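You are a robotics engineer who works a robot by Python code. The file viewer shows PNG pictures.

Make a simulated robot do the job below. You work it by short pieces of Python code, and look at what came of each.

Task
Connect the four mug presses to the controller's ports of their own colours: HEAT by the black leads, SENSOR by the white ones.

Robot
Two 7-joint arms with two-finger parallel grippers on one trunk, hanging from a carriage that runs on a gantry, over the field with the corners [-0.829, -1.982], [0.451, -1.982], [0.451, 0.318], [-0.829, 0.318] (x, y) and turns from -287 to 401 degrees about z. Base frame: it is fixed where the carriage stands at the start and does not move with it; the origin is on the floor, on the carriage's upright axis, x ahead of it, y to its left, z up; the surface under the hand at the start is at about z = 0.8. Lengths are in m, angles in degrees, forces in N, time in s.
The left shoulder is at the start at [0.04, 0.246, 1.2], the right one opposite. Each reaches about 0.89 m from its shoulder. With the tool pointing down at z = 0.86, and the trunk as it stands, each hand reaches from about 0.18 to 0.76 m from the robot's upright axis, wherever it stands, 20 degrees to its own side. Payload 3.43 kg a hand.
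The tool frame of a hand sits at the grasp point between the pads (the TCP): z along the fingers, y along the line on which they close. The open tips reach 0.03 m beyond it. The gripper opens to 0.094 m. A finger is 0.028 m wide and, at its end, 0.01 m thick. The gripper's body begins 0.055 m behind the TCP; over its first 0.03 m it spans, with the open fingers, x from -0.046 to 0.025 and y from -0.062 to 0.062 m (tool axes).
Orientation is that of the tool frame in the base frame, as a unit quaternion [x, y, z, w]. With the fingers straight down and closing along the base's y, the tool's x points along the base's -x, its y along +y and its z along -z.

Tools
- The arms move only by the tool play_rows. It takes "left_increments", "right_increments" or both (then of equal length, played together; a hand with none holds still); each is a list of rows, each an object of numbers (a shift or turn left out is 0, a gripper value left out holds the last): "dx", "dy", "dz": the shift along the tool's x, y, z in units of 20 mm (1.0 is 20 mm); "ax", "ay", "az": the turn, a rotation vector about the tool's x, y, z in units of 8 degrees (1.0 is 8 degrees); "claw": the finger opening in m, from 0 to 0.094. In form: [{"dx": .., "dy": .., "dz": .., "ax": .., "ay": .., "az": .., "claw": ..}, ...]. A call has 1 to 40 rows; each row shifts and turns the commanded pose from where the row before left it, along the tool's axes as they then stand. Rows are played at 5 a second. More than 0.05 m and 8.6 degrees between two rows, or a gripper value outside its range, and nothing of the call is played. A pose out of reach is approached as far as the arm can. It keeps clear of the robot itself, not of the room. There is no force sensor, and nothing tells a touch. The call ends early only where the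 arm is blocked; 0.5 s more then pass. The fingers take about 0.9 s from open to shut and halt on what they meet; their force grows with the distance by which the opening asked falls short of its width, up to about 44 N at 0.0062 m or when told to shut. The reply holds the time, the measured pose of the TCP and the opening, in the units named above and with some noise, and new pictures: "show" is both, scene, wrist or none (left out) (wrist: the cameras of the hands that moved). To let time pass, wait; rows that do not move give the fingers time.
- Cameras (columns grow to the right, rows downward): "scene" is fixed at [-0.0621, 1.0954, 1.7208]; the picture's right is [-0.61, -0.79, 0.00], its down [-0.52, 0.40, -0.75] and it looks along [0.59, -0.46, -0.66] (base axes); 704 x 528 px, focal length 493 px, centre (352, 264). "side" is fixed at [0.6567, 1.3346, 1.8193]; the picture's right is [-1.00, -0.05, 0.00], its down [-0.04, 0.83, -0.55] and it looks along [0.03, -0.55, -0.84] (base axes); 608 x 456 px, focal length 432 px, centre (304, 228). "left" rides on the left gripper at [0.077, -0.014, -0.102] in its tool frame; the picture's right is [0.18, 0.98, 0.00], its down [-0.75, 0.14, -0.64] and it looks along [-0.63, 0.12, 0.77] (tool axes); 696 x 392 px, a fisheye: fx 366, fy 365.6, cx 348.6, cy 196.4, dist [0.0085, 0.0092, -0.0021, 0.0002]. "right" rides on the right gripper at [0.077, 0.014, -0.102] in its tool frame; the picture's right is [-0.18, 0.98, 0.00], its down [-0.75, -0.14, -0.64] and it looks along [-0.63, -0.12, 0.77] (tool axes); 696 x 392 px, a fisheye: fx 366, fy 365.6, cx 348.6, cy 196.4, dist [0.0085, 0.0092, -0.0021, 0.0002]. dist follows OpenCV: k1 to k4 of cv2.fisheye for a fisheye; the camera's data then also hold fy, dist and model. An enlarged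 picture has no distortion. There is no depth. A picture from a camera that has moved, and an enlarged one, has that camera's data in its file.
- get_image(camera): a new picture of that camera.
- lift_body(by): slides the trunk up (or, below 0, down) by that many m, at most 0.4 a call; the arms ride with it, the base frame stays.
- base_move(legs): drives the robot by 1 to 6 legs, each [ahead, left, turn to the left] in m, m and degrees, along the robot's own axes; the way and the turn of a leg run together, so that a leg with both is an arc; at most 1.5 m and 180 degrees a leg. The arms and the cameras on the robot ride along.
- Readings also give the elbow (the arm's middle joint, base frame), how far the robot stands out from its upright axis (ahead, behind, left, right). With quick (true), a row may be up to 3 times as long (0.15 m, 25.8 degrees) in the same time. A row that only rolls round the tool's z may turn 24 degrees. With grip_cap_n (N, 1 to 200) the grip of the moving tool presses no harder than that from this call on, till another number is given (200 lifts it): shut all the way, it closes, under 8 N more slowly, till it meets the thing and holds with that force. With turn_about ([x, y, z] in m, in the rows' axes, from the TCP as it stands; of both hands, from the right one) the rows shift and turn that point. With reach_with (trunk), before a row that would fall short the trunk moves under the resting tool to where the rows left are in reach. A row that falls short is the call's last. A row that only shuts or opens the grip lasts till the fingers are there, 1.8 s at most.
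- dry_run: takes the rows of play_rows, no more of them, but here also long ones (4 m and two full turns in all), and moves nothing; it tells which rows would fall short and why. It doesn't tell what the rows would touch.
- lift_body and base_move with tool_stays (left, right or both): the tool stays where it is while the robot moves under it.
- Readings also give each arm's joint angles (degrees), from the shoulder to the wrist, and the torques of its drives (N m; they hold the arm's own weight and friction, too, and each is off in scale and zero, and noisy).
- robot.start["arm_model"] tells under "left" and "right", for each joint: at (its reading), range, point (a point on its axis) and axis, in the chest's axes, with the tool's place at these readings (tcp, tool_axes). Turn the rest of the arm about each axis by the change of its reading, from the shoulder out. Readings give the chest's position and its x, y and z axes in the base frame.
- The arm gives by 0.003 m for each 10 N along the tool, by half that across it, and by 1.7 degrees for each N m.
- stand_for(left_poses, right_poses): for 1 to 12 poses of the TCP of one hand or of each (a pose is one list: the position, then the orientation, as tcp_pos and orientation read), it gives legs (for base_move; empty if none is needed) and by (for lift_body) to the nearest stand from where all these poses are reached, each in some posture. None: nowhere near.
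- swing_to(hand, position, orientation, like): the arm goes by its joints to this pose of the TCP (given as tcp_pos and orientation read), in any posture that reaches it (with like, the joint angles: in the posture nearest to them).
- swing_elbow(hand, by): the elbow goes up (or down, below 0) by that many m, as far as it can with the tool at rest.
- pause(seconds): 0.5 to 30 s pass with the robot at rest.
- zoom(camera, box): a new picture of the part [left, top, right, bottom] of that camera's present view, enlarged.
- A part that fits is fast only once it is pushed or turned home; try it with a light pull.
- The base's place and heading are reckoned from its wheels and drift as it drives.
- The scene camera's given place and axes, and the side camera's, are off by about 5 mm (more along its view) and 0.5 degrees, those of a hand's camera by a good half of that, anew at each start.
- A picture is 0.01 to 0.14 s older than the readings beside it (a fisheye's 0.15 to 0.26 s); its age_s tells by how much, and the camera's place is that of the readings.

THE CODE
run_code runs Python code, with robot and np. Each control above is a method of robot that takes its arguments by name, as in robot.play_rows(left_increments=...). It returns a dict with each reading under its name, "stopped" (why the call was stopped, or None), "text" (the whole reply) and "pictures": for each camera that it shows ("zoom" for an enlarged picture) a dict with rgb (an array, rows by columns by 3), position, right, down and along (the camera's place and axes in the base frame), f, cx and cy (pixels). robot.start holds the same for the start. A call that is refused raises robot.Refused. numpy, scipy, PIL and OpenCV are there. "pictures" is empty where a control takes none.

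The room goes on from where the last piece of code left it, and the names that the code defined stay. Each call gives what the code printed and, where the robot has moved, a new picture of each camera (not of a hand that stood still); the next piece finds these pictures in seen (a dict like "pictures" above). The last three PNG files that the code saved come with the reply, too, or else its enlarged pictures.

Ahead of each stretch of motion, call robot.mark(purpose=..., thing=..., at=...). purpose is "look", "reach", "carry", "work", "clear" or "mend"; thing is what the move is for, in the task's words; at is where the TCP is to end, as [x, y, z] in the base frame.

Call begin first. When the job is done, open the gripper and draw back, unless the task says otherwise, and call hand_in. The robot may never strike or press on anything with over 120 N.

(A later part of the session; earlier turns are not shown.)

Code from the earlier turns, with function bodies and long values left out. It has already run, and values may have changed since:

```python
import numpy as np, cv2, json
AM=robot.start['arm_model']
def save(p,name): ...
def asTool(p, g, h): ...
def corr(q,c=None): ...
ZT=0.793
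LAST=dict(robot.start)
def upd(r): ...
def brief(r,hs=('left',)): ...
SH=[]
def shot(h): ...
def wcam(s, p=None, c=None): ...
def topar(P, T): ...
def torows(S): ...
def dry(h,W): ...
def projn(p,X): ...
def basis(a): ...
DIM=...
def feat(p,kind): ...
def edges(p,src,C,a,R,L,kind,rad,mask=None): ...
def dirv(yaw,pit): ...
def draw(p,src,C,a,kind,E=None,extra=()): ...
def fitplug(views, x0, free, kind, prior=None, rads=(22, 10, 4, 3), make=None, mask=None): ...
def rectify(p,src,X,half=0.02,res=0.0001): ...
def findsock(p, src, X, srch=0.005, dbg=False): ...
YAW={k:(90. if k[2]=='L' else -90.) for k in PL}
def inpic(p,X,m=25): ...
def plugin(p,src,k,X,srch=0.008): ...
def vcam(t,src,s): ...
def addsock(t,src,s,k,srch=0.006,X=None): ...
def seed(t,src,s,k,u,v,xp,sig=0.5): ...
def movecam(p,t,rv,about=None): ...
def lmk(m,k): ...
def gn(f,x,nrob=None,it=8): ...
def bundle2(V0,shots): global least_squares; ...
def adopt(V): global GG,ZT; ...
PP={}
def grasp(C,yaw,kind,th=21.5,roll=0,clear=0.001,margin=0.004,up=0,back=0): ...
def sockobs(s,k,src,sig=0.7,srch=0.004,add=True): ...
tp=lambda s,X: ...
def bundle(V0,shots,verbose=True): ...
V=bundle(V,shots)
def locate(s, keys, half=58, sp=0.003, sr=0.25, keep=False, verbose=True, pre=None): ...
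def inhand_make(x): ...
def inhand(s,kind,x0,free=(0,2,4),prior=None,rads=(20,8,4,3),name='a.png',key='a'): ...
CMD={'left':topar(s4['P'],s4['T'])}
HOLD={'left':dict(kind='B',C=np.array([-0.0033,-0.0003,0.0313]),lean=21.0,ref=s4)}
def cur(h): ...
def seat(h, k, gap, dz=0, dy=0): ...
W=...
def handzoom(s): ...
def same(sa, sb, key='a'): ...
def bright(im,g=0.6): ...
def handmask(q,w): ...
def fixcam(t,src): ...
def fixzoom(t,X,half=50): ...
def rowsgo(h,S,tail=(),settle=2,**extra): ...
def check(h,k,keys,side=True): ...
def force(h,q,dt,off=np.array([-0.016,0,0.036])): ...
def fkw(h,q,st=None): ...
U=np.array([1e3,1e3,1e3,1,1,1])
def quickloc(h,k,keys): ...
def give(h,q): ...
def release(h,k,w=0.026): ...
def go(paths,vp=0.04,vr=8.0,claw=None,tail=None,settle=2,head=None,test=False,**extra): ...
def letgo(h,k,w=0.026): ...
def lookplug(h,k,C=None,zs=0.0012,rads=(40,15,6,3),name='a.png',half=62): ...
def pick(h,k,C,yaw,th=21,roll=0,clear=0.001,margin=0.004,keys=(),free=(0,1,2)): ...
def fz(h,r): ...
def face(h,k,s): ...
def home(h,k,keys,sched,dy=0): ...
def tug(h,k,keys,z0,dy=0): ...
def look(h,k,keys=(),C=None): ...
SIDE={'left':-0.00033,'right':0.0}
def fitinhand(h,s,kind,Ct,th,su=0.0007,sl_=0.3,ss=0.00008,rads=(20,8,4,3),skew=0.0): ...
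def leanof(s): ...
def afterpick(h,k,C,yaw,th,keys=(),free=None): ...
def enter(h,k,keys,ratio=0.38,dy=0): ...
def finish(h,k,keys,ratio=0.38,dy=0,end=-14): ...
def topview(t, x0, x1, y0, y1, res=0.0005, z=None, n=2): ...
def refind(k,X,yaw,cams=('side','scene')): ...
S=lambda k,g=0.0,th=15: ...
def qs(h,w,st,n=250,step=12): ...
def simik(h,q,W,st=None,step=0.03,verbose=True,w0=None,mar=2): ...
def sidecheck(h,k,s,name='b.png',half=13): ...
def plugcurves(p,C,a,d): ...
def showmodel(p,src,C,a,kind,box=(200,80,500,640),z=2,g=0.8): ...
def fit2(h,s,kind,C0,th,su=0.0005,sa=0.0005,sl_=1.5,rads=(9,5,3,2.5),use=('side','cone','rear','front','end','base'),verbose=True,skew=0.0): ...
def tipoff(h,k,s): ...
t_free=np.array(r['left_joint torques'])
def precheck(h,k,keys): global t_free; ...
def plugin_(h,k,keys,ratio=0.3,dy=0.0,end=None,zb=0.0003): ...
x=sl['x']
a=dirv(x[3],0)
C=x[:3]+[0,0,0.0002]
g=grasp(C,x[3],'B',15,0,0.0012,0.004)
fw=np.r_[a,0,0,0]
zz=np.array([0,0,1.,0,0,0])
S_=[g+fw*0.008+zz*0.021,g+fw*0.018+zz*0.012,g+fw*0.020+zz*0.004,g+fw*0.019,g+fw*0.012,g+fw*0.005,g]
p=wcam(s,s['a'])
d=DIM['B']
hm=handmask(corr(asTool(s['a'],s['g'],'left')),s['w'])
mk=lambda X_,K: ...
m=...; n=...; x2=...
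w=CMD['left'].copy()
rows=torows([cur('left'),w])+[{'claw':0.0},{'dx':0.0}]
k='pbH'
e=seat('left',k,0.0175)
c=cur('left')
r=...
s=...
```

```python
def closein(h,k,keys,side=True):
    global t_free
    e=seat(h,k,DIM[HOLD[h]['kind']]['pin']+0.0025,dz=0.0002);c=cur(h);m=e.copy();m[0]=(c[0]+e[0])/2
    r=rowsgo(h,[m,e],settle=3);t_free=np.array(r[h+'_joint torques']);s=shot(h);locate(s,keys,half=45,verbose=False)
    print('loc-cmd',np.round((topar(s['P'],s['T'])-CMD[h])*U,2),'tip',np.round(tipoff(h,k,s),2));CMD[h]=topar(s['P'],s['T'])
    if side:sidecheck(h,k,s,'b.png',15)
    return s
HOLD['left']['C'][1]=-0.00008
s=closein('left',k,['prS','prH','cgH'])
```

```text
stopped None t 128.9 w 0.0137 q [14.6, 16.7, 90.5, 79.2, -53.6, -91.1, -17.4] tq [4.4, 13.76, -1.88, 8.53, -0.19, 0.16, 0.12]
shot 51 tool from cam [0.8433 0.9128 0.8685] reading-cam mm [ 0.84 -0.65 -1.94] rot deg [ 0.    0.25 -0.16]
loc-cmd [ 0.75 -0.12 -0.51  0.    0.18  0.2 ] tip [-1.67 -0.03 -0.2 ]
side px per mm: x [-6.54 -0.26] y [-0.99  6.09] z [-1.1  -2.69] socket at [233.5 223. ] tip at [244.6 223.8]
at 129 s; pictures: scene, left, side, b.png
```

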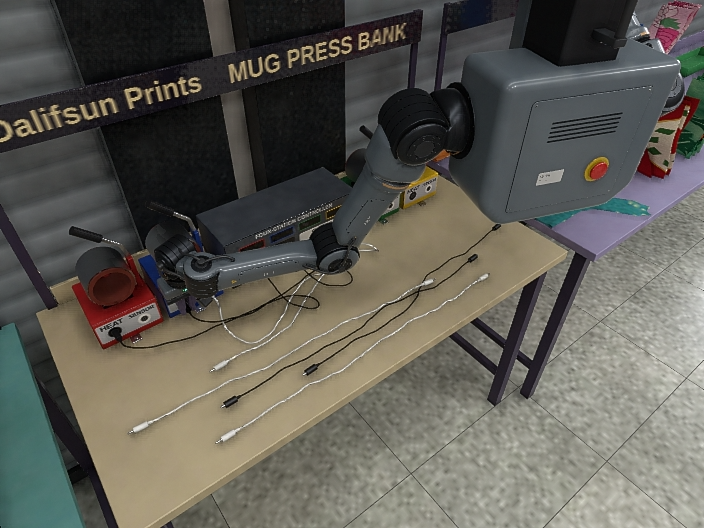

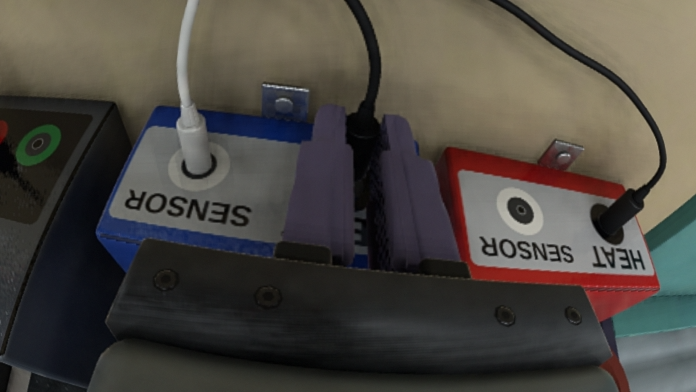

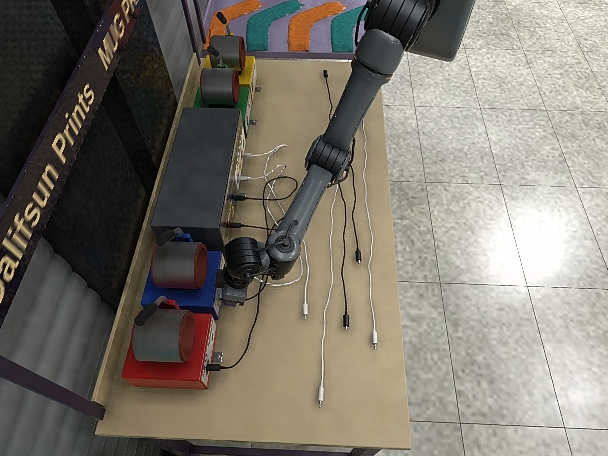

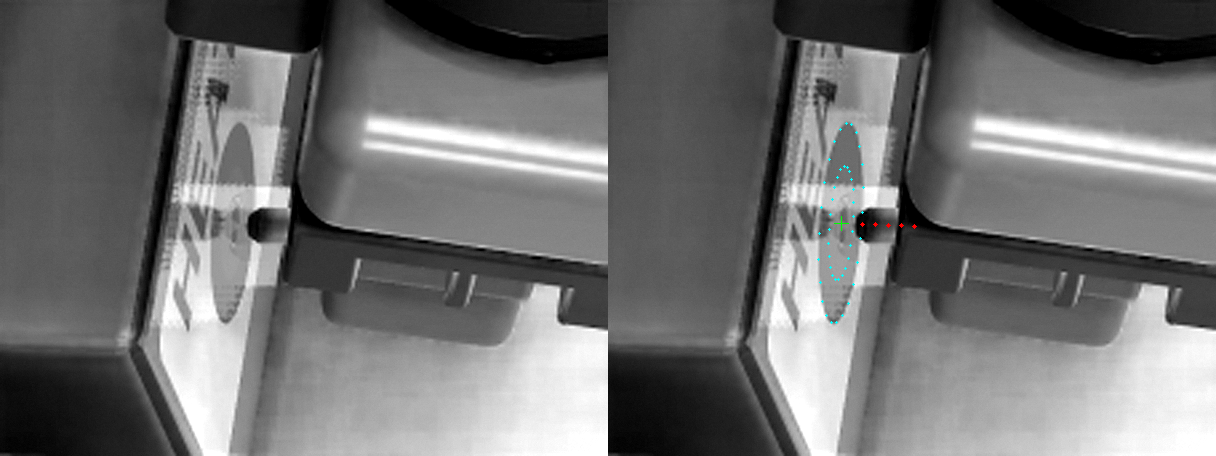

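```python
def plugin_(h,k,keys,zb=0.0003,rz=0.62,ry=0.5,Fend=None):
    kind=HOLD[h]['kind'];robot.mark(purpose='work',thing='press the plug home in its port',at=[float(v) for v in seat(h,k,0)[:3]])
    gv=give(h,LAST[h+'_joint angles'])[0]*1e3;cx=0.5*(gv[0]+0.7)*1.0;ratio=gv[2]/gv[0]*rz;dy=gv[1]/gv[0]*ry
    g0=(seat(h,k,0)[0]-CMD[h][0])*1e3;pin=DIM[kind]['pin']*1e3;g1=5.5 if kind=='B' else 8.5
    gs=[g_ for g_ in(g0-2.5,pin+2.2) if g_>pin+1.5 and g_<g0-0.5];gs=sorted(set(gs),reverse=True)+[pin-1,g1]
    r=rowsgo(h,[seat(h,k,g_*1e-3,dz=zb) for g_ in gs],settle=1);fz(h,r);s=quickloc(h,k,keys);f=face(h,k,s)
    if f[0]<-(g1+2.9) or abs(f[1])>1.0 or abs(f[2])>1.4: print('NOT IN');return check(h,k,keys)
    Fend=Fend or(19.5 if kind=='B' else 17.5);end=-Fend*cx;sch=[]
    for g_ in np.linspace(g1,end,7)[1:]:
        Fs=np.linspace(0,Fend,200);gap=np.interp(Fs,[0,3,7.5,12,12.6,99],[10,8,5.8,4,0,0]);F=np.interp(-g_,-(gap-Fs*cx),Fs);sch.append((g_,F*cx*ratio+0.2))
    print('ratio %.2f dy %.2f'%(ratio,dy),np.round(sch,1).tolist())
    f=home(h,k,keys,sch,dy/ratio)
    if f[0]>-0.9:
        robot.mark(purpose='work',thing='light pull on the seated plug',at=[float(v) for v in seat(h,k,0)[:3]])
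        r=rowsgo(h,[seat(h,k,g_*1e-3,dz=(-g_*ratio*0.9+0.2)*1e-3,dy=-g_*dy*1e-3) for g_ in(end/2,0,5*cx)]);fz(h,r);return check(h,k,keys)
    print('NOT HOME');return check(h,k,keys)
s=plugin_('left',k,['prS','prH','cgH'])
```

```text
stopped None t 129.7 w 0.0137 q [14.8, 17.3, 89.7, 78.4, -53.0, -91.5, -17.0] tq [4.89, 14.13, -3.07, 7.62, -0.19, 0.71, 0.18]
force [ 3.2  1.3 -2.2]
shot 52 tool from cam [0.8483 0.9137 0.8689] reading-cam mm [ 1.03 -0.21 -0.65] rot deg [-0.08  0.03 -0.17]
face-socket [-8.09 -0.24  0.53] actual-cmd [-2.41 -0.12  0.4   0.02 -0.39 -0.25]
ratio 0.27 dy -0.08 [[2.7, 1.2], [-0.0, 1.6], [-2.8, 2.1], [-5.6, 2.1], [-8.3, 2.5], [-11.1, 3.2]]
stopped None t 131.3 w 0.0136 q [14.5, 18.6, 86.8, 76.6, -51.3, -91.5, -15.8] tq [13.22, 15.57, -6.37, 7.8, -0.48, 3.86, 0.15]
force [18.4  0.4 -0.6]
shot 53 tool from cam [0.856  0.9135 0.8695] reading-cam mm [ 0.49  0.68 -0.19] rot deg [-0.04  0.    0.05]
face-socket [ 0.01 -0.11  0.63] actual-cmd [-10.35   0.85  -1.95   0.2   -1.56  -0.26]
stopped None t 132.4 w 0.0136 q [14.6, 17.7, 88.8, 77.5, -52.4, -90.6, -16.9] tq [3.34, 13.59, -1.12, 7.67, -0.17, -0.41, 0.13]
force [-2.2  0.1 -1. ]
shot 54 tool from cam [0.8552 0.9139 0.8667] reading-cam mm [-0.04 -0.96  1.35] rot deg [ 0.1   0.2  -0.14]
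located [ 0.8546  0.9109  0.8685 -0.0034 14.9113 -0.1557] shift mm [-0.64 -3.    1.74] deg [ 0.04 -0.   -0.02] sd [0.15 0.24 0.13] 
   n [('prS', 139), ('prH', 88), ('cgH', 125)] res [ 0.   0.1 -0.5  0.2 -0.2  0.  -0.1 -0.  -1. ]
actual-cmd mm [ 2.83 -0.13  0.92 -0.07  0.14 -0.16]
plug face - socket mm [ 0.04 -0.02  0.48]
at 132 s; pictures: scene, left, side, a.png
```

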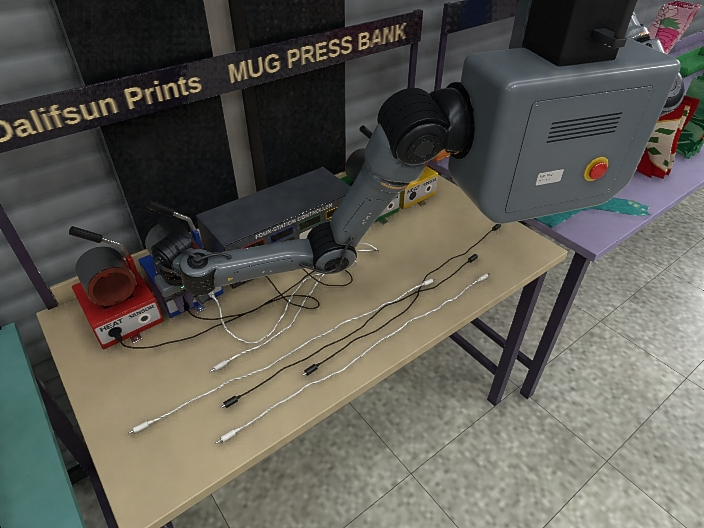

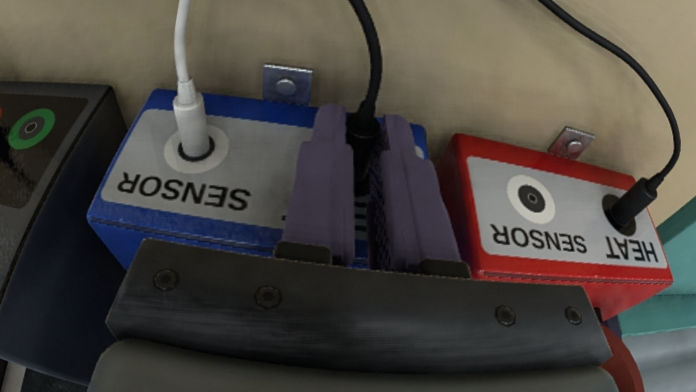

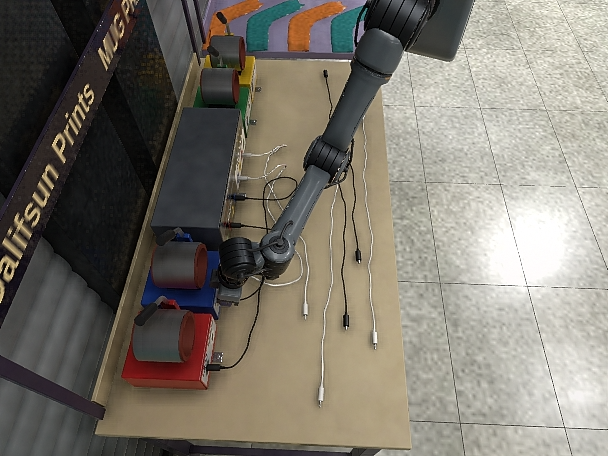

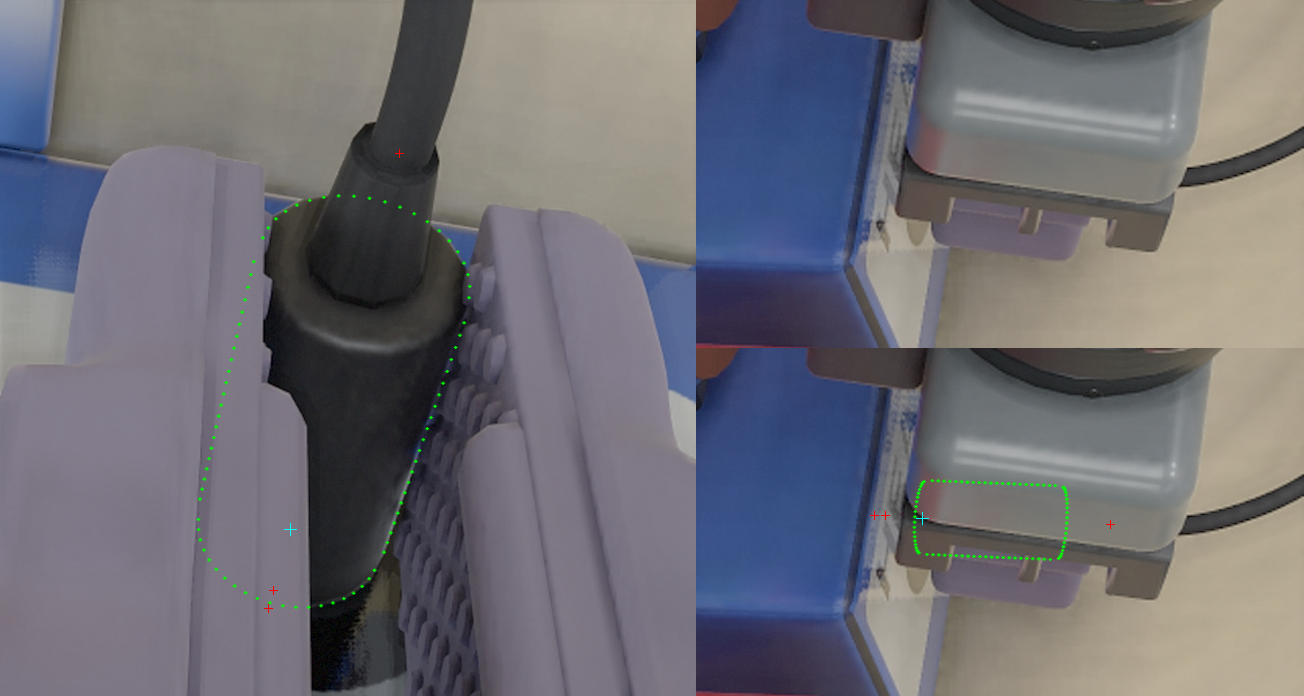

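```python
o=refind('W2L',PP['W2L'],YAW['W2L'])
a=robot.zoom(camera='side',box=[230,130,330,240])['pictures']['zoom'];b=robot.zoom(camera='scene',box=[290,215,400,297])['pictures']['zoom']
save(np.hstack([a['rgb'],np.asarray(b['rgb'])[:456]]),'a.png')
```

```text
W2L [ 0.6681  0.9154  0.8075 93.0393] med 0.17 153 | free dz -0.0 pitch 0.4
at 132 s; pictures: a.png
```

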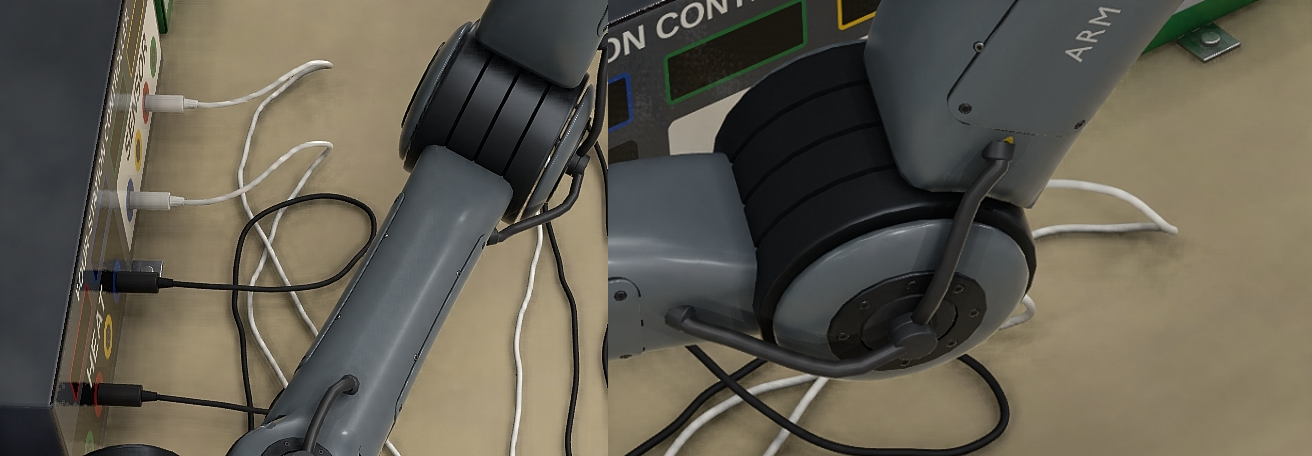

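```python
import inspect
ok=[]
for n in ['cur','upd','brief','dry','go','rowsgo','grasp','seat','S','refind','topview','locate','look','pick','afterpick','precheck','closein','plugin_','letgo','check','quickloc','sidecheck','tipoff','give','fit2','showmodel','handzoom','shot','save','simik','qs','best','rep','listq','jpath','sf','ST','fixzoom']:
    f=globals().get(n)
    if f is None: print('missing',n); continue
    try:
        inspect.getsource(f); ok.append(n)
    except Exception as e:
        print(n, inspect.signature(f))
print(ok)
print(CMD)
print({h:{k:(v if not isinstance(v,dict) else '...') for k,v in HOLD[h].items()} for h in HOLD if HOLD[h]})
```

```text
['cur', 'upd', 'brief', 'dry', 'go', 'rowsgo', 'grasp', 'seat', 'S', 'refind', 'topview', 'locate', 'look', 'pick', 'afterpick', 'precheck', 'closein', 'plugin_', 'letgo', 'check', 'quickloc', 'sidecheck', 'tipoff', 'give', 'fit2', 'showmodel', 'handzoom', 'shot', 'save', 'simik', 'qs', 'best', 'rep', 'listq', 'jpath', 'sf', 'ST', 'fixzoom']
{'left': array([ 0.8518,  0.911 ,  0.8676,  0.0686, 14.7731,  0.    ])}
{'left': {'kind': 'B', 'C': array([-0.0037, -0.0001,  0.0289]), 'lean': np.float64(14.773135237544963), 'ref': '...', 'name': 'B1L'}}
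at 132 s; pictures: none, as the robot has not moved
```

```python
print(SIDE,DIM)
save(robot.get_image(camera='scene')['pictures']['scene'],'a.png');save(robot.get_image(camera='side')['pictures']['side'],'b.png')
save(topview('side',0.42,0.95,-0.1,1.25,0.001),'c.png')
```

```text
{'left': -0.00033, 'right': 0.0} {'B': {'R': np.float64(0.007287500435781011), 'L': np.float64(0.028123241818671207), 'pin': 0.0095, 'pr': 0.0023, 'rel': 0.0099, 'rb': 0.00376, 're': 0.0028}, 'W': {'R': 0.0061, 'L': 0.0282, 'pin': 0.0145, 'pr': 0.00175, 'rel': 0.0099, 'rb': 0.00376, 're': 0.0028}}
at 132 s; pictures: a.png, b.png, c.png
```

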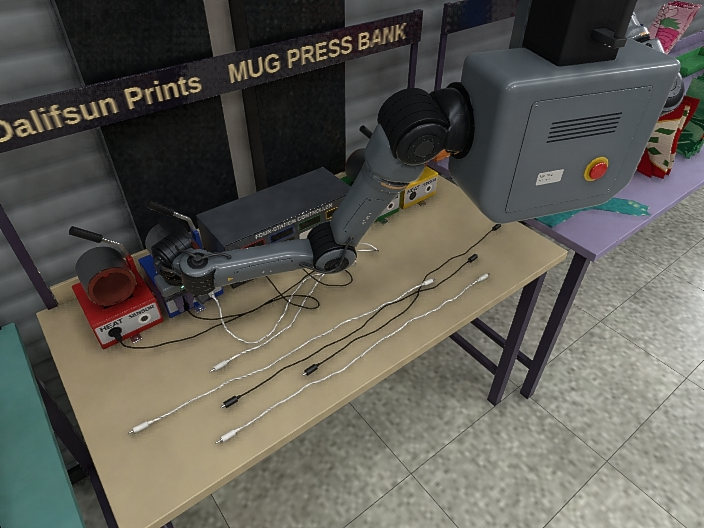

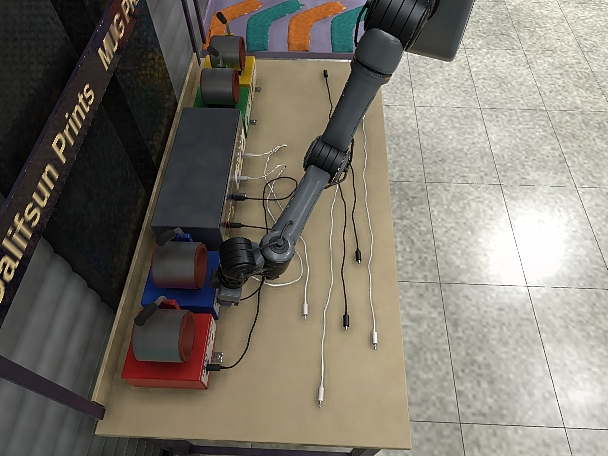

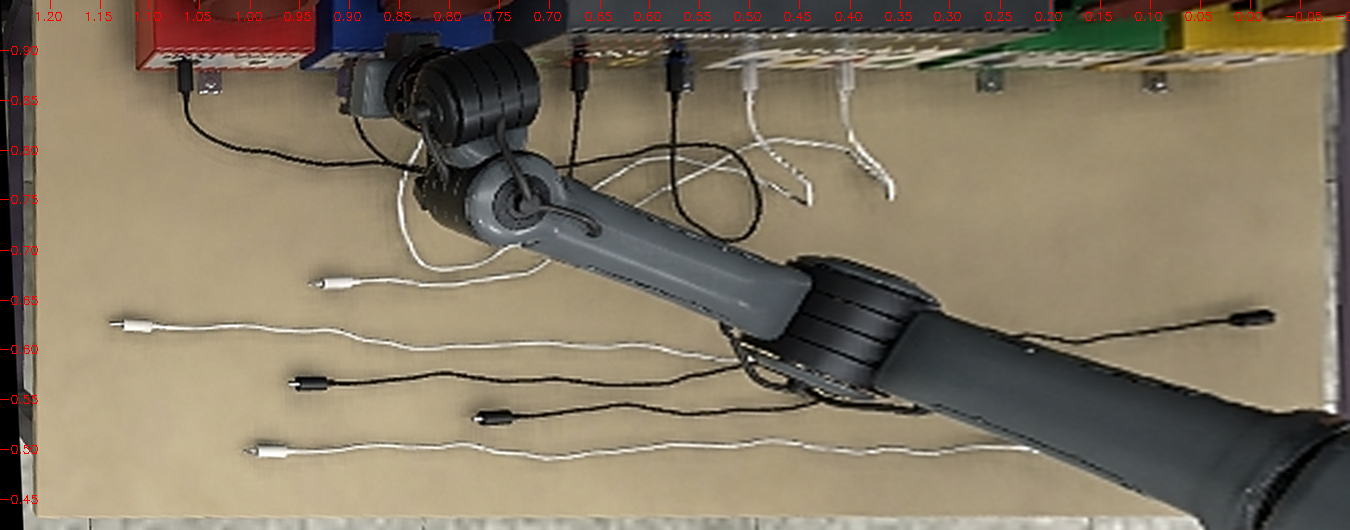

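```python
ims=refind('W2L',PP['W2L'],YAW['W2L'])
save(np.hstack(ims),'a.png')
c=cur('left');g=grasp(PP['W2L'],YAW['W2L'],'W',15,0,0.0012,0.004,up=0.028,back=0.002);print(g)
W=[c+[-0.025,0,0.055,0,0,0],np.r_[0.74,0.90,0.935,50,15,0],g+[0,-0.005,0.05,0,0,0],g]
go({'left':W},vp=0.035,test=True)
q,e=simik('left',LAST['left_joint angles'],W+[g+[0,0,0.04,0,0,0],np.r_[0.72,0.96,0.93,50,15,0],S('prS',0.06),S('prS',0)])
print(dry('left',W+[g-[0,0,0.028,0,0,0],g+[0,0,0.04,0,0,0],np.r_[0.72,0.96,0.93,50,15,0],S('prS',0.06),S('prS',-0.012)]))
```

```text
W2L [ 0.6681  0.9154  0.8075 93.0694] med 0.19 152 | free dz -0.0 pitch 0.4
Traceback (most recent call last):
  File "code105", line 2, in <module>
    save(np.hstack(ims),'a.png')
         ~~~~~~~~~^^^^^
ValueError: all the input array dimensions except for the concatenation axis must match exactly, but along dimension 0, the array at index 0 has size 456 and the array at index 1 has size 528
at 132 s; pictures: 545_zoom.png, 546_zoom.png
```

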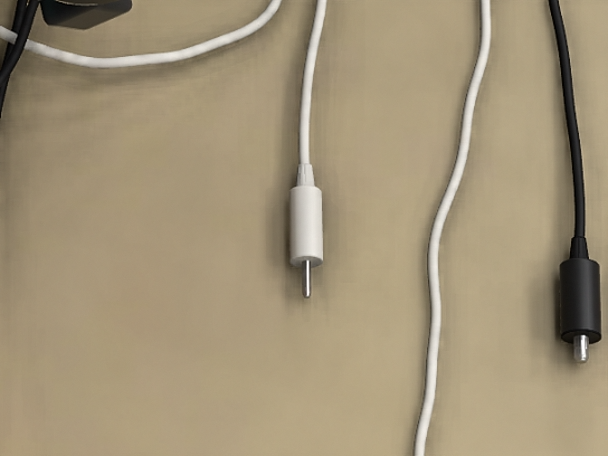

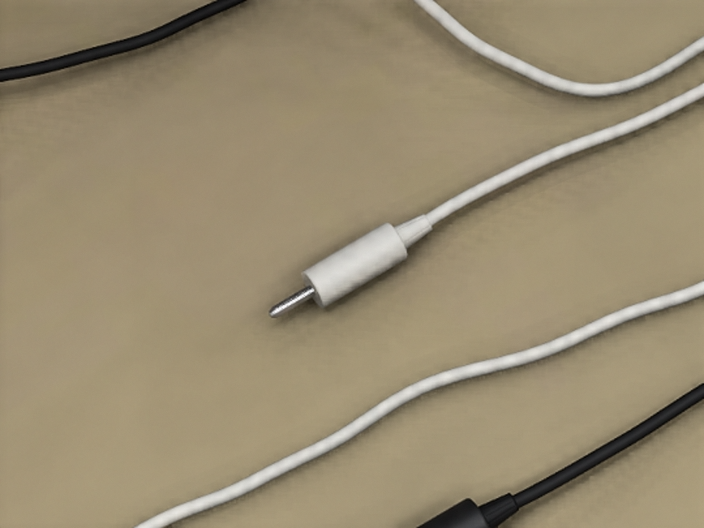

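```python
c=cur('left');g=grasp(PP['W2L'],YAW['W2L'],'W',15,0,0.0012,0.004,up=0.028,back=0.002);print(g)
W=[c+[-0.025,0,0.055,0,0,0],np.r_[0.74,0.90,0.935,50,15,0],g+[0,-0.005,0.05,0,0,0],g]
go({'left':W},vp=0.035,test=True)
q,e=simik('left',LAST['left_joint angles'],W+[g+[0,0,0.04,0,0,0],np.r_[0.72,0.96,0.93,50,15,0],S('prS',0.06),S('prS',0)])
print(dry('left',W+[g-[0,0,0.028,0,0,0],g+[0,0,0.04,0,0,0],np.r_[0.72,0.96,0.93,50,15,0],S('prS',0.06),S('prS',-0.012)]))
print(AM['left']['range'])
```

```text
[ 0.6688  0.9022  0.8627 93.0694 15.      0.    ]
test: 17 every row is in reach
   [0.83 0.91 0.92 0.07] [  25.   16.   98.   89.  -58. -105.  -23.] elbow [0.67 0.6  1.05] err 0.000
   [ 0.74  0.9   0.94 50.  ] [  14.    4.   96.  109.  -43. -101.   15.] elbow [0.6  0.55 1.01] err 0.000
   [ 0.67  0.9   0.91 93.07] [ -2.  -2.  88. 113. -29. -99.  54.] elbow [0.5  0.55 1.  ] err 0.000
   [ 0.67  0.9   0.86 93.07] [ -8.  -2.  83. 106. -28. -90.  59.] elbow [0.47 0.56 1.  ] err 0.000
   [ 0.67  0.9   0.9  93.07] [ -3.  -2.  87. 111. -29. -97.  55.] elbow [0.5  0.56 1.  ] err 0.000
   [ 0.72  0.96  0.93 50.  ] [ 13.  12. 101.  99. -47. -99.  13.] elbow [0.6  0.6  1.02] err 0.000
   [0.79 1.01 0.87 0.  ] [  7.  31.  98.  62. -59. -86. -18.] elbow [0.6  0.71 1.06] err 0.000
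   [0.85 1.01 0.87 0.  ] [  8.  35.  87.  54. -51. -80. -17.] elbow [0.62 0.72 1.08] err 0.000
every row is in reach
[[-66.0, 170.0], [-23.0, 147.0], [-147.0, 147.0], [2.0, 144.0], [-84.0, 84.0], [-115.0, 115.0], [-172.0, 172.0]]
at 132 s; pictures: scene, side
```

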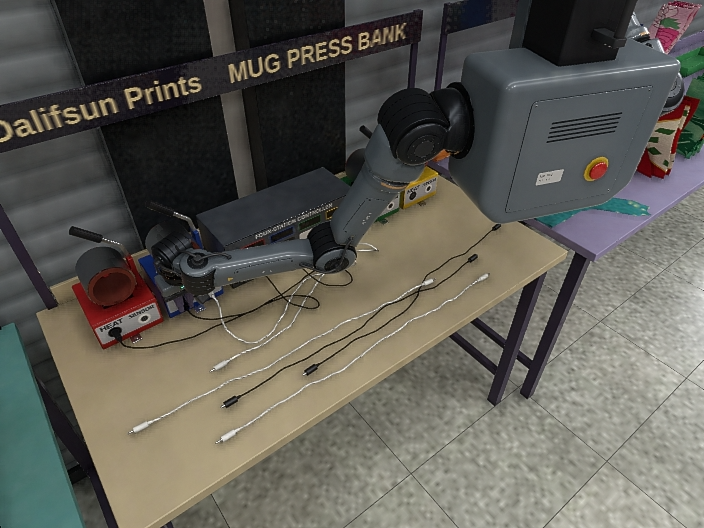

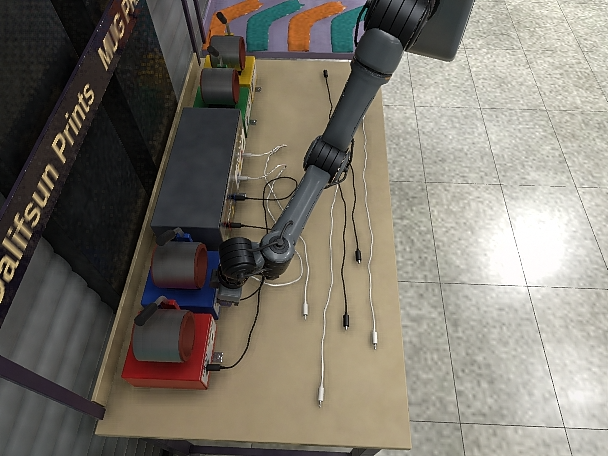

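```python
letgo('left','pbH',0.026)
c=cur('left');g=grasp(PP['W2L'],YAW['W2L'],'W',15,0,0.0012,0.004,up=0.028,back=0.002)
robot.mark(purpose='reach',thing='free plug of the white lead for red SENSOR',at=[float(v) for v in g[:3]])
r=go({'left':[c+[-0.025,0,0.055,0,0,0],np.r_[0.74,0.90,0.935,50,15,0],g+[0,-0.005,0.05,0,0,0],g]},vp=0.035,claw={'left':(0.5,0.023)},settle=3)
if r: s=look('left','W2L',('prS','prH','pbS'))
```

```text
released None 0.0265
stopped: None | t 137.6 | base [0.3858, 0.3113, -20.1] chest z 1.3387
left [0.6697, 0.9052, 0.8628] [0.718, -0.684, -0.095, -0.085] w 0.0236 q [-10.7, -2.0, 73.9, 106.6, 10.8, -90.5, 29.4] elbow [0.4628, 0.5632, 1.0033]
left rows 18 cmd [ 0.6688  0.9022  0.8627 93.0694 15.      0.    ] reading-cmd [ 0.9  3.   0.1 -0.2 -0.4  0.5] tq [-1.96, 8.13, 1.81, 9.43, 0.0, 0.17, 0.12]
shot 55 tool from cam [0.6685 0.9057 0.8629] reading-cam mm [ 1.22 -0.5  -0.14] rot deg [-0.11  0.29  0.09]
W2L [ 0.6698  0.9138  0.8082 93.564 ] vs map mm [ 1.7 -1.6  0.7] med 0.57 71 | free: dz 1.66 pitch -1.8
pbS out of view
located [ 0.668   0.904   0.8626 92.8072 14.6914  0.1724] shift mm [-0.45 -1.72 -0.32] deg [-0.05  0.01  0.06] sd [0.9  0.92 1.01] 
   n [('prS', 145), ('prH', 97)] res [-0.1 -0.  -0.1  0.5  0.1  0.2]
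loc-cmd [-0.76  1.73 -0.11 -0.26 -0.31  0.17]
after locating [ 0.6692  0.9141  0.8089 93.2366] dz mm 1.45 med 0.17 59
at 138 s; pictures: scene, left, side, a.png
```

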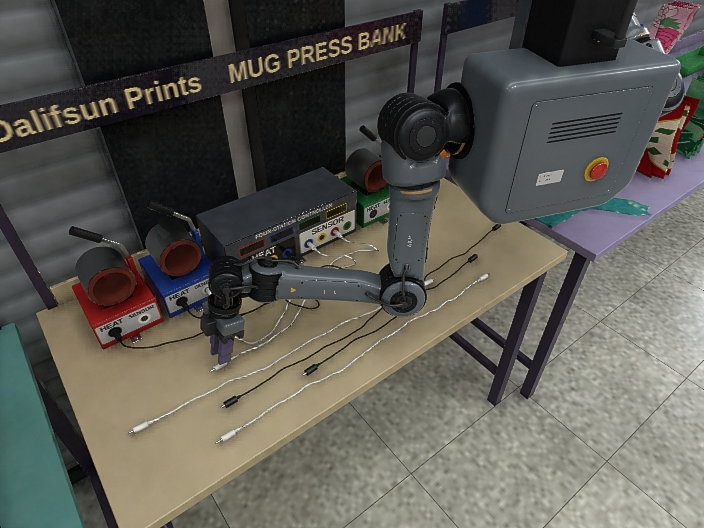

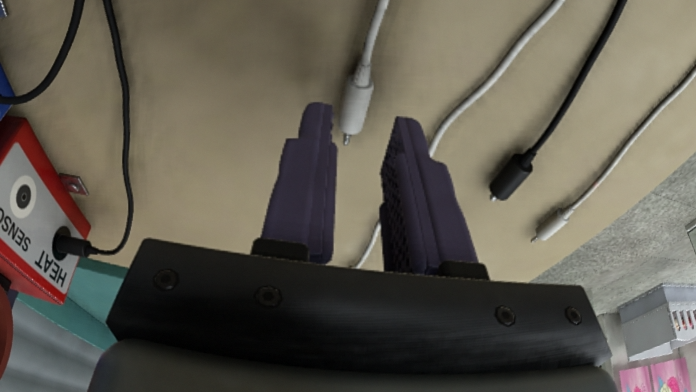

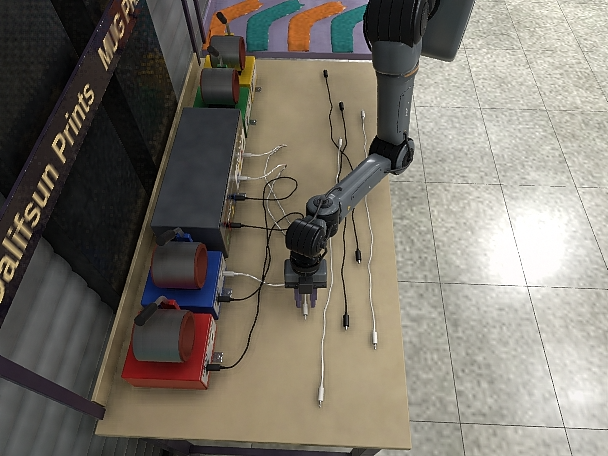

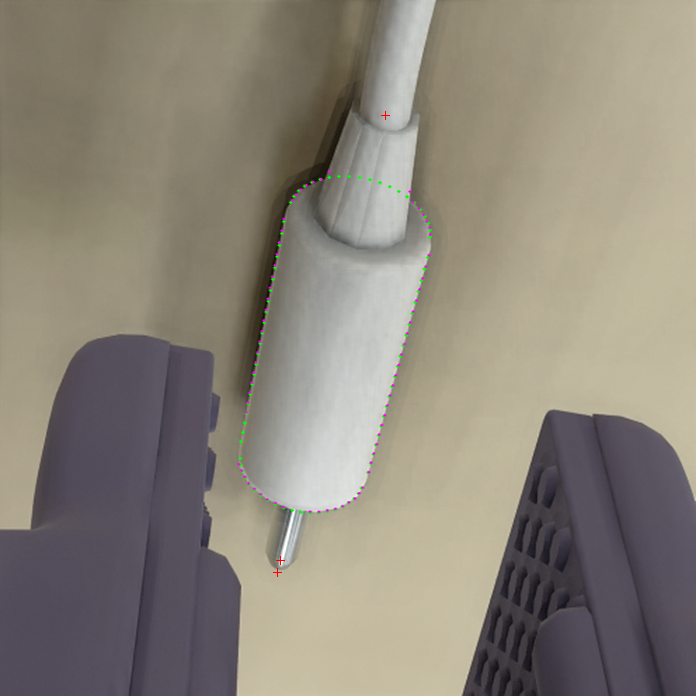

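```python
x=s['x'].copy();C=x[:3]*0.6+np.array([0.6681,0.9154,0.8075])*0.4;C[0]=x[0]-0.0001;print(C)
s1=pick('left','W2L',C,x[3],15,clear=0.0012,margin=0.004,keys=('prS','prH'))
f=fit2('left',s1,'W',HOLD['left']['C'],HOLD['left']['lean']);save(f['im'],'b.png')
```

```text
[0.6691 0.9146 0.8084]
stopped: None | t 139.3 | base [0.3858, 0.3113, -20.1] chest z 1.3387
left [0.6712, 0.9035, 0.8362] [0.721, -0.681, -0.094, -0.09] w 0.0104 q [-10.2, -2.6, 73.2, 102.7, 11.3, -85.7, 30.0] elbow [0.4672, 0.5623, 1.0015]
left rows 5 cmd [ 0.6697  0.9035  0.8356 93.2366 15.      0.    ] reading-cmd [ 1.5  0.   0.6  0.  -0.  -0.1] tq [-1.75, 8.57, 1.78, 9.16, 0.08, 0.22, 0.16]
shot 56 tool from cam [0.6707 0.9041 0.835 ] reading-cam mm [ 0.52 -0.58  1.22] rot deg [-0.13 -0.02 -0.07]
prS out of view
located [ 0.6708  0.9036  0.8349 93.3144 15.0812 -0.0887] shift mm [ 0.07 -0.44 -0.03] deg [-0.    0.   -0.01] sd [1.77 2.34 1.24] 
   n [('prH', 96)] res [ 0.  -0.   0.2]
loc-cmd [ 1.07  0.15 -0.66  0.08  0.08 -0.09]
expected in hand [-3.77  1.1  28.55] lean 15.016130214076082
fit along,side,up,lean,skew [ 0.83 -0.33  0.38 14.78  0.12] sd [0.25 0.06 0.25 0.26 0.13] n [10, 3, 4] med 0.51 C [-4.68 -0.33 28.39]
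along,side,up,lean,skew [ 0.08 -0.45 -0.05 12.75  0.18] sd [0.26 0.07 0.27 0.32 0.13] n [0, 8, 1, 12, 8, 5, 2, 11, 11] med 0.29 tip side -0.36 up 0.97
at 139 s; pictures: scene, left, side, a.png, b.png
```

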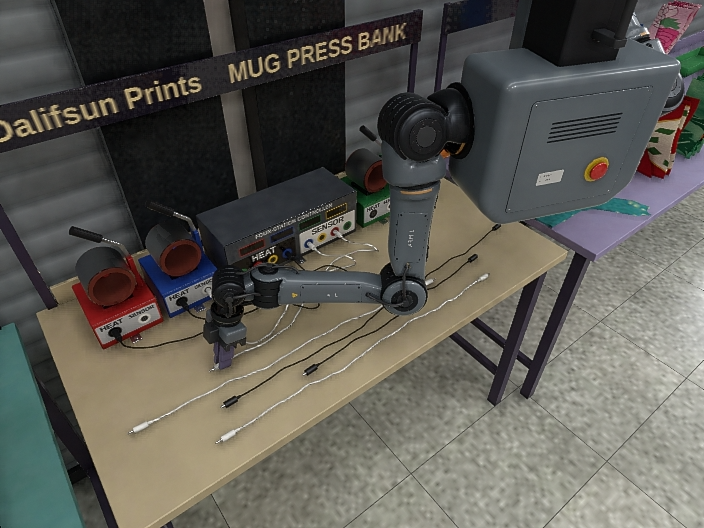

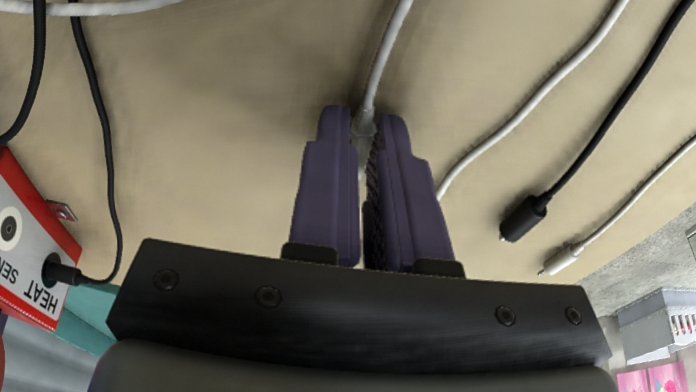

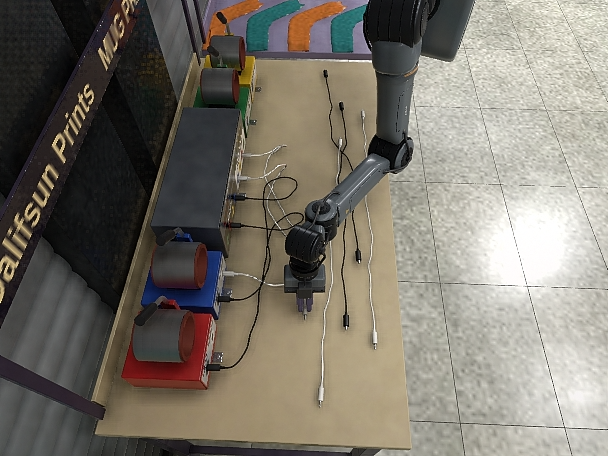

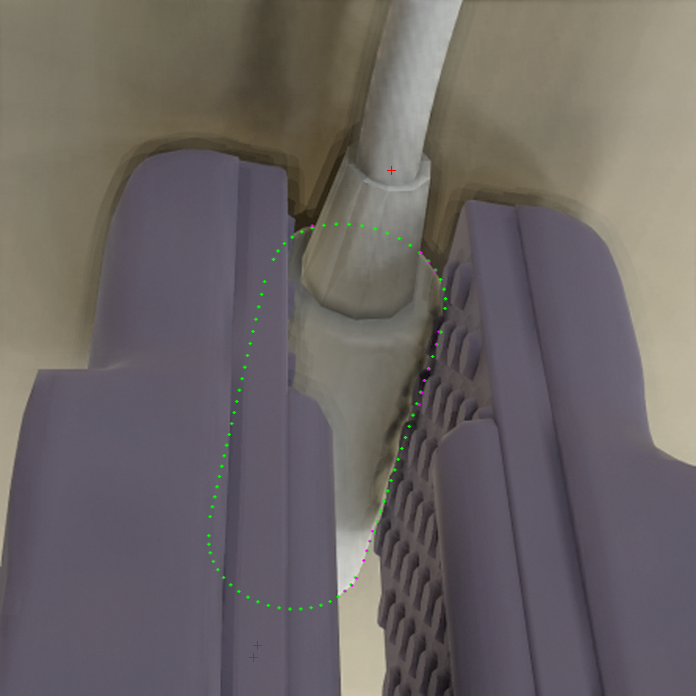

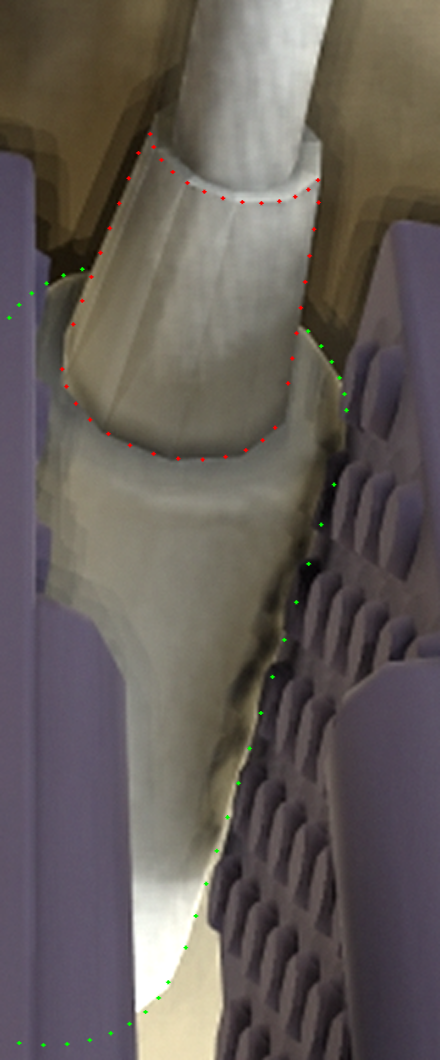

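```python
c=cur('left');e=seat('left','prS',0.0145+0.008);print(e)
robot.mark(purpose='carry',thing='white lead plug to the red press SENSOR socket',at=[float(v) for v in e[:3]])
m=np.r_[0.735,0.965,0.895,45,15,0]
r=go({'left':[c+[0,0,0.05,0,0,0],m,e+[-0.045,0,0.008,0,0,0],e+[-0.02,0,0,0,0,0],e]},vp=0.025,settle=4)
if r: s=precheck('left','prS',('prS','pbS','prH','pbH'))
```

```text
[ 0.8311  1.0055  0.8673  0.0686 14.7846  0.    ]
stopped: None | t 143.5 | base [0.3858, 0.3113, -20.1] chest z 1.3387
left [0.8328, 1.0063, 0.8674] [0.0, 0.992, 0.0, 0.128] w 0.0104 q [11.8, 29.0, 91.0, 63.1, -29.4, -86.5, -41.7] elbow [0.6287, 0.6875, 1.062]
left rows 20 cmd [ 0.8311  1.0055  0.8673  0.0686 14.7846  0.    ] reading-cmd [ 1.7  0.8  0.1 -0.1 -0.1  0. ] tq [1.86, 17.84, -1.59, 9.32, -0.28, 0.27, 0.14]
shot 57 tool from cam [0.8324 1.0072 0.8674] reading-cam mm [ 0.37 -0.91 -0.04] rot deg [-0.01  0.28 -0.11]
prS not found 44
located [ 0.8318  1.0053  0.8683  0.0582 14.9919 -0.0656] shift mm [-0.62 -1.95  0.9 ] deg [-0.08 -0.   -0.05] sd [0.24 0.29 0.27] 
   n [('pbS', 115), ('prH', 87), ('pbH', 82)] res [-0.1 -0.  -0.6  0.  -0.  -0.3  0.2  0.1  0. ]
loc-cmd [ 0.66 -0.21  1.05 -0.01  0.21 -0.07]
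along,side,up,lean,skew [ 0.08 -0.45 -0.05 12.75  0.18] sd [0.26 0.07 0.27 0.32 0.13] n [0, 8, 1, 12, 8, 5, 2, 11, 11] med 0.29 tip side -0.36 up 0.97
along,side,up,lean,skew [ 0.21 -0.46 -0.06 12.36  0.17] sd [0.26 0.06 0.27 0.33 0.13] n [0, 8, 1, 12, 7, 5, 2, 12, 11] med 0.36 tip side -0.37 up 1.16
tip [-7.24 -0.26  1.2 ] give [ 0.377  -0.0281  0.1608]
side px per mm: x [-6.87 -0.29] y [-1.1   6.74] z [-1.24 -2.32] socket at [231.7 228.1] tip at [280.3 225.7]
at 143 s; pictures: scene, left, side, a.png, b.png
```

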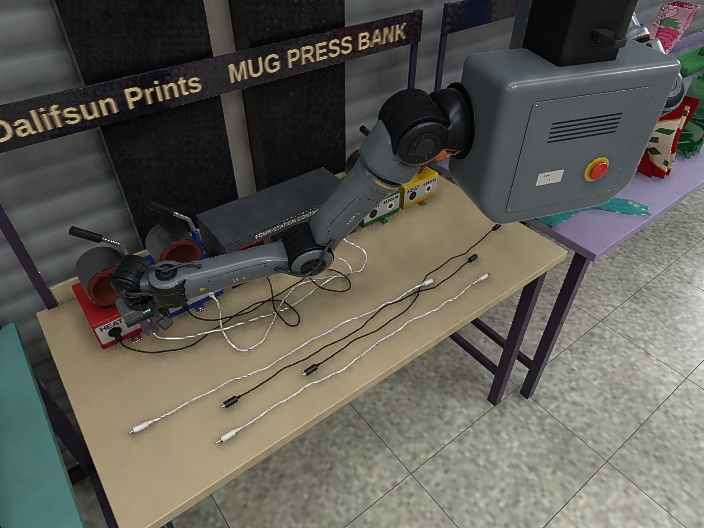

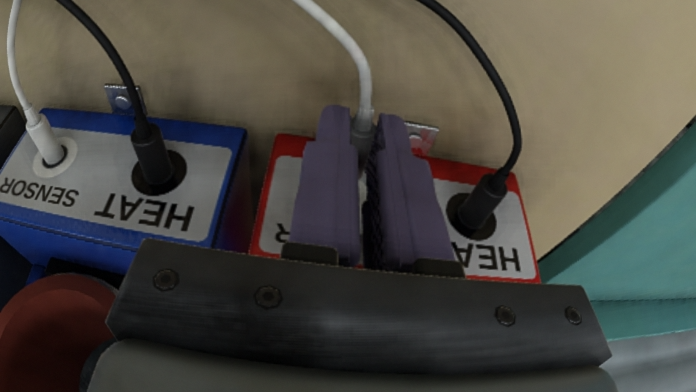

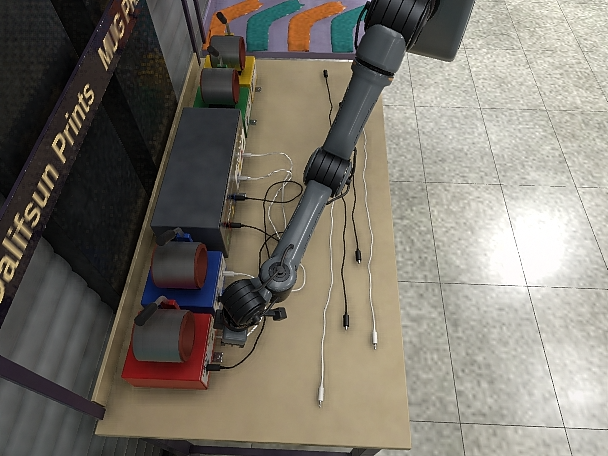

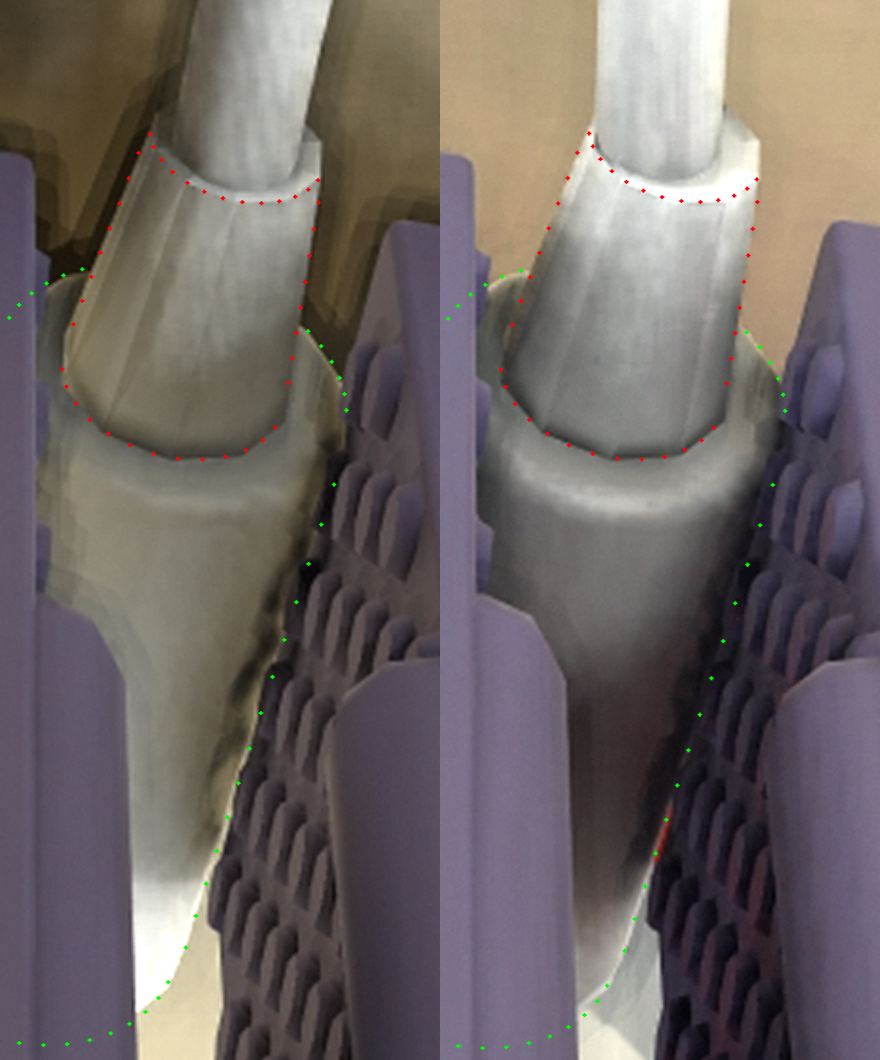

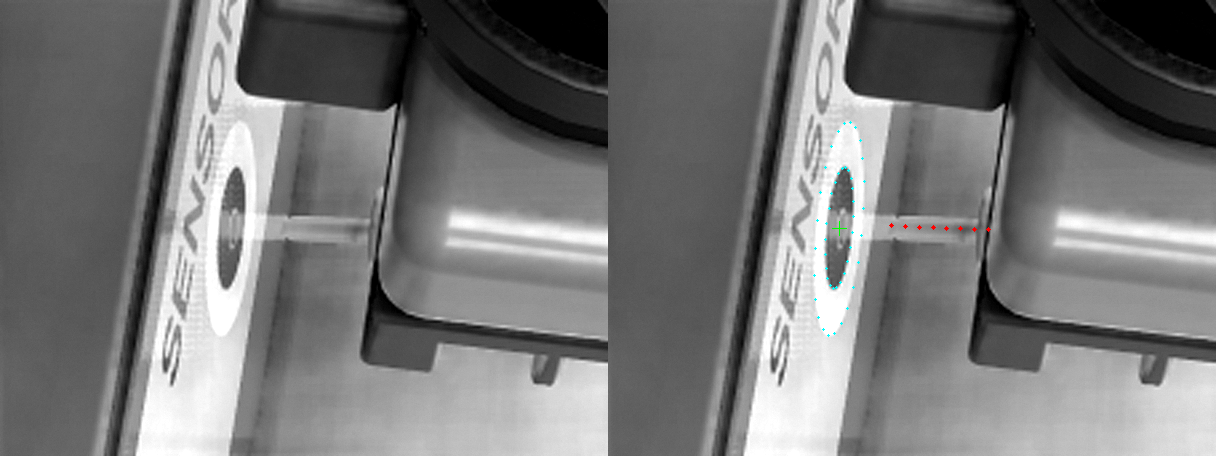

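```python
s57=s
for q in SH:
    if 'a' in q and abs(q['w']-0.0104)<0.0012:
        p=topar(q['P'],q['T']);print(q['id'],np.round(p,4),q['w'])
src,p=fixzoom('scene',lmk(V['m'],'prS')-[0.01,0,0],14);save(bright(src['rgb']),'c.png')
```

```text
14 [  0.7549   0.3003   0.8352 -82.5492  20.8671  -0.4617] 0.0106
15 [ 0.8252  0.5299  0.8678 -0.0513 20.9698  0.0382] 0.0106
16 [ 0.8475  0.531   0.8691 -0.0058 19.9699 -0.1095] 0.0106
18 [ 0.8524  0.531   0.8686  0.2155 21.0797 -0.2158] 0.0106
26 [  0.8145   0.1704   0.8362 -85.0608  21.1627  -0.1191] 0.0108
27 [ 0.8294  0.439   0.8705 -0.1564 21.1587  0.0659] 0.0108
30 [ 0.8525  0.4392  0.8702  0.357  21.558  -0.058 ] 0.0105
32 [ 0.7386  1.0195  0.8352 74.8141 14.6469  0.0138] 0.011
33 [ 0.8318  0.8403  0.8704 -0.09   15.065  -0.4926] 0.011
35 [ 0.8433  0.8405  0.8652  0.1225 13.2855  0.1861] 0.0111
36 [ 0.8382  0.841   0.8683  0.2171 14.9416  0.1813] 0.0111
37 [ 0.8404  0.8405  0.8682  0.1784 11.5582  0.1618] 0.0111
40 [ 0.8571  0.8409  0.8684  0.3047 12.0843 -0.102 ] 0.0111
56 [ 0.6708  0.9036  0.8349 93.3144 15.0812 -0.0887] 0.0104
57 [ 0.8318  1.0053  0.8683  0.0582 14.9919 -0.0656] 0.0104
at 143 s; pictures: c.png
```

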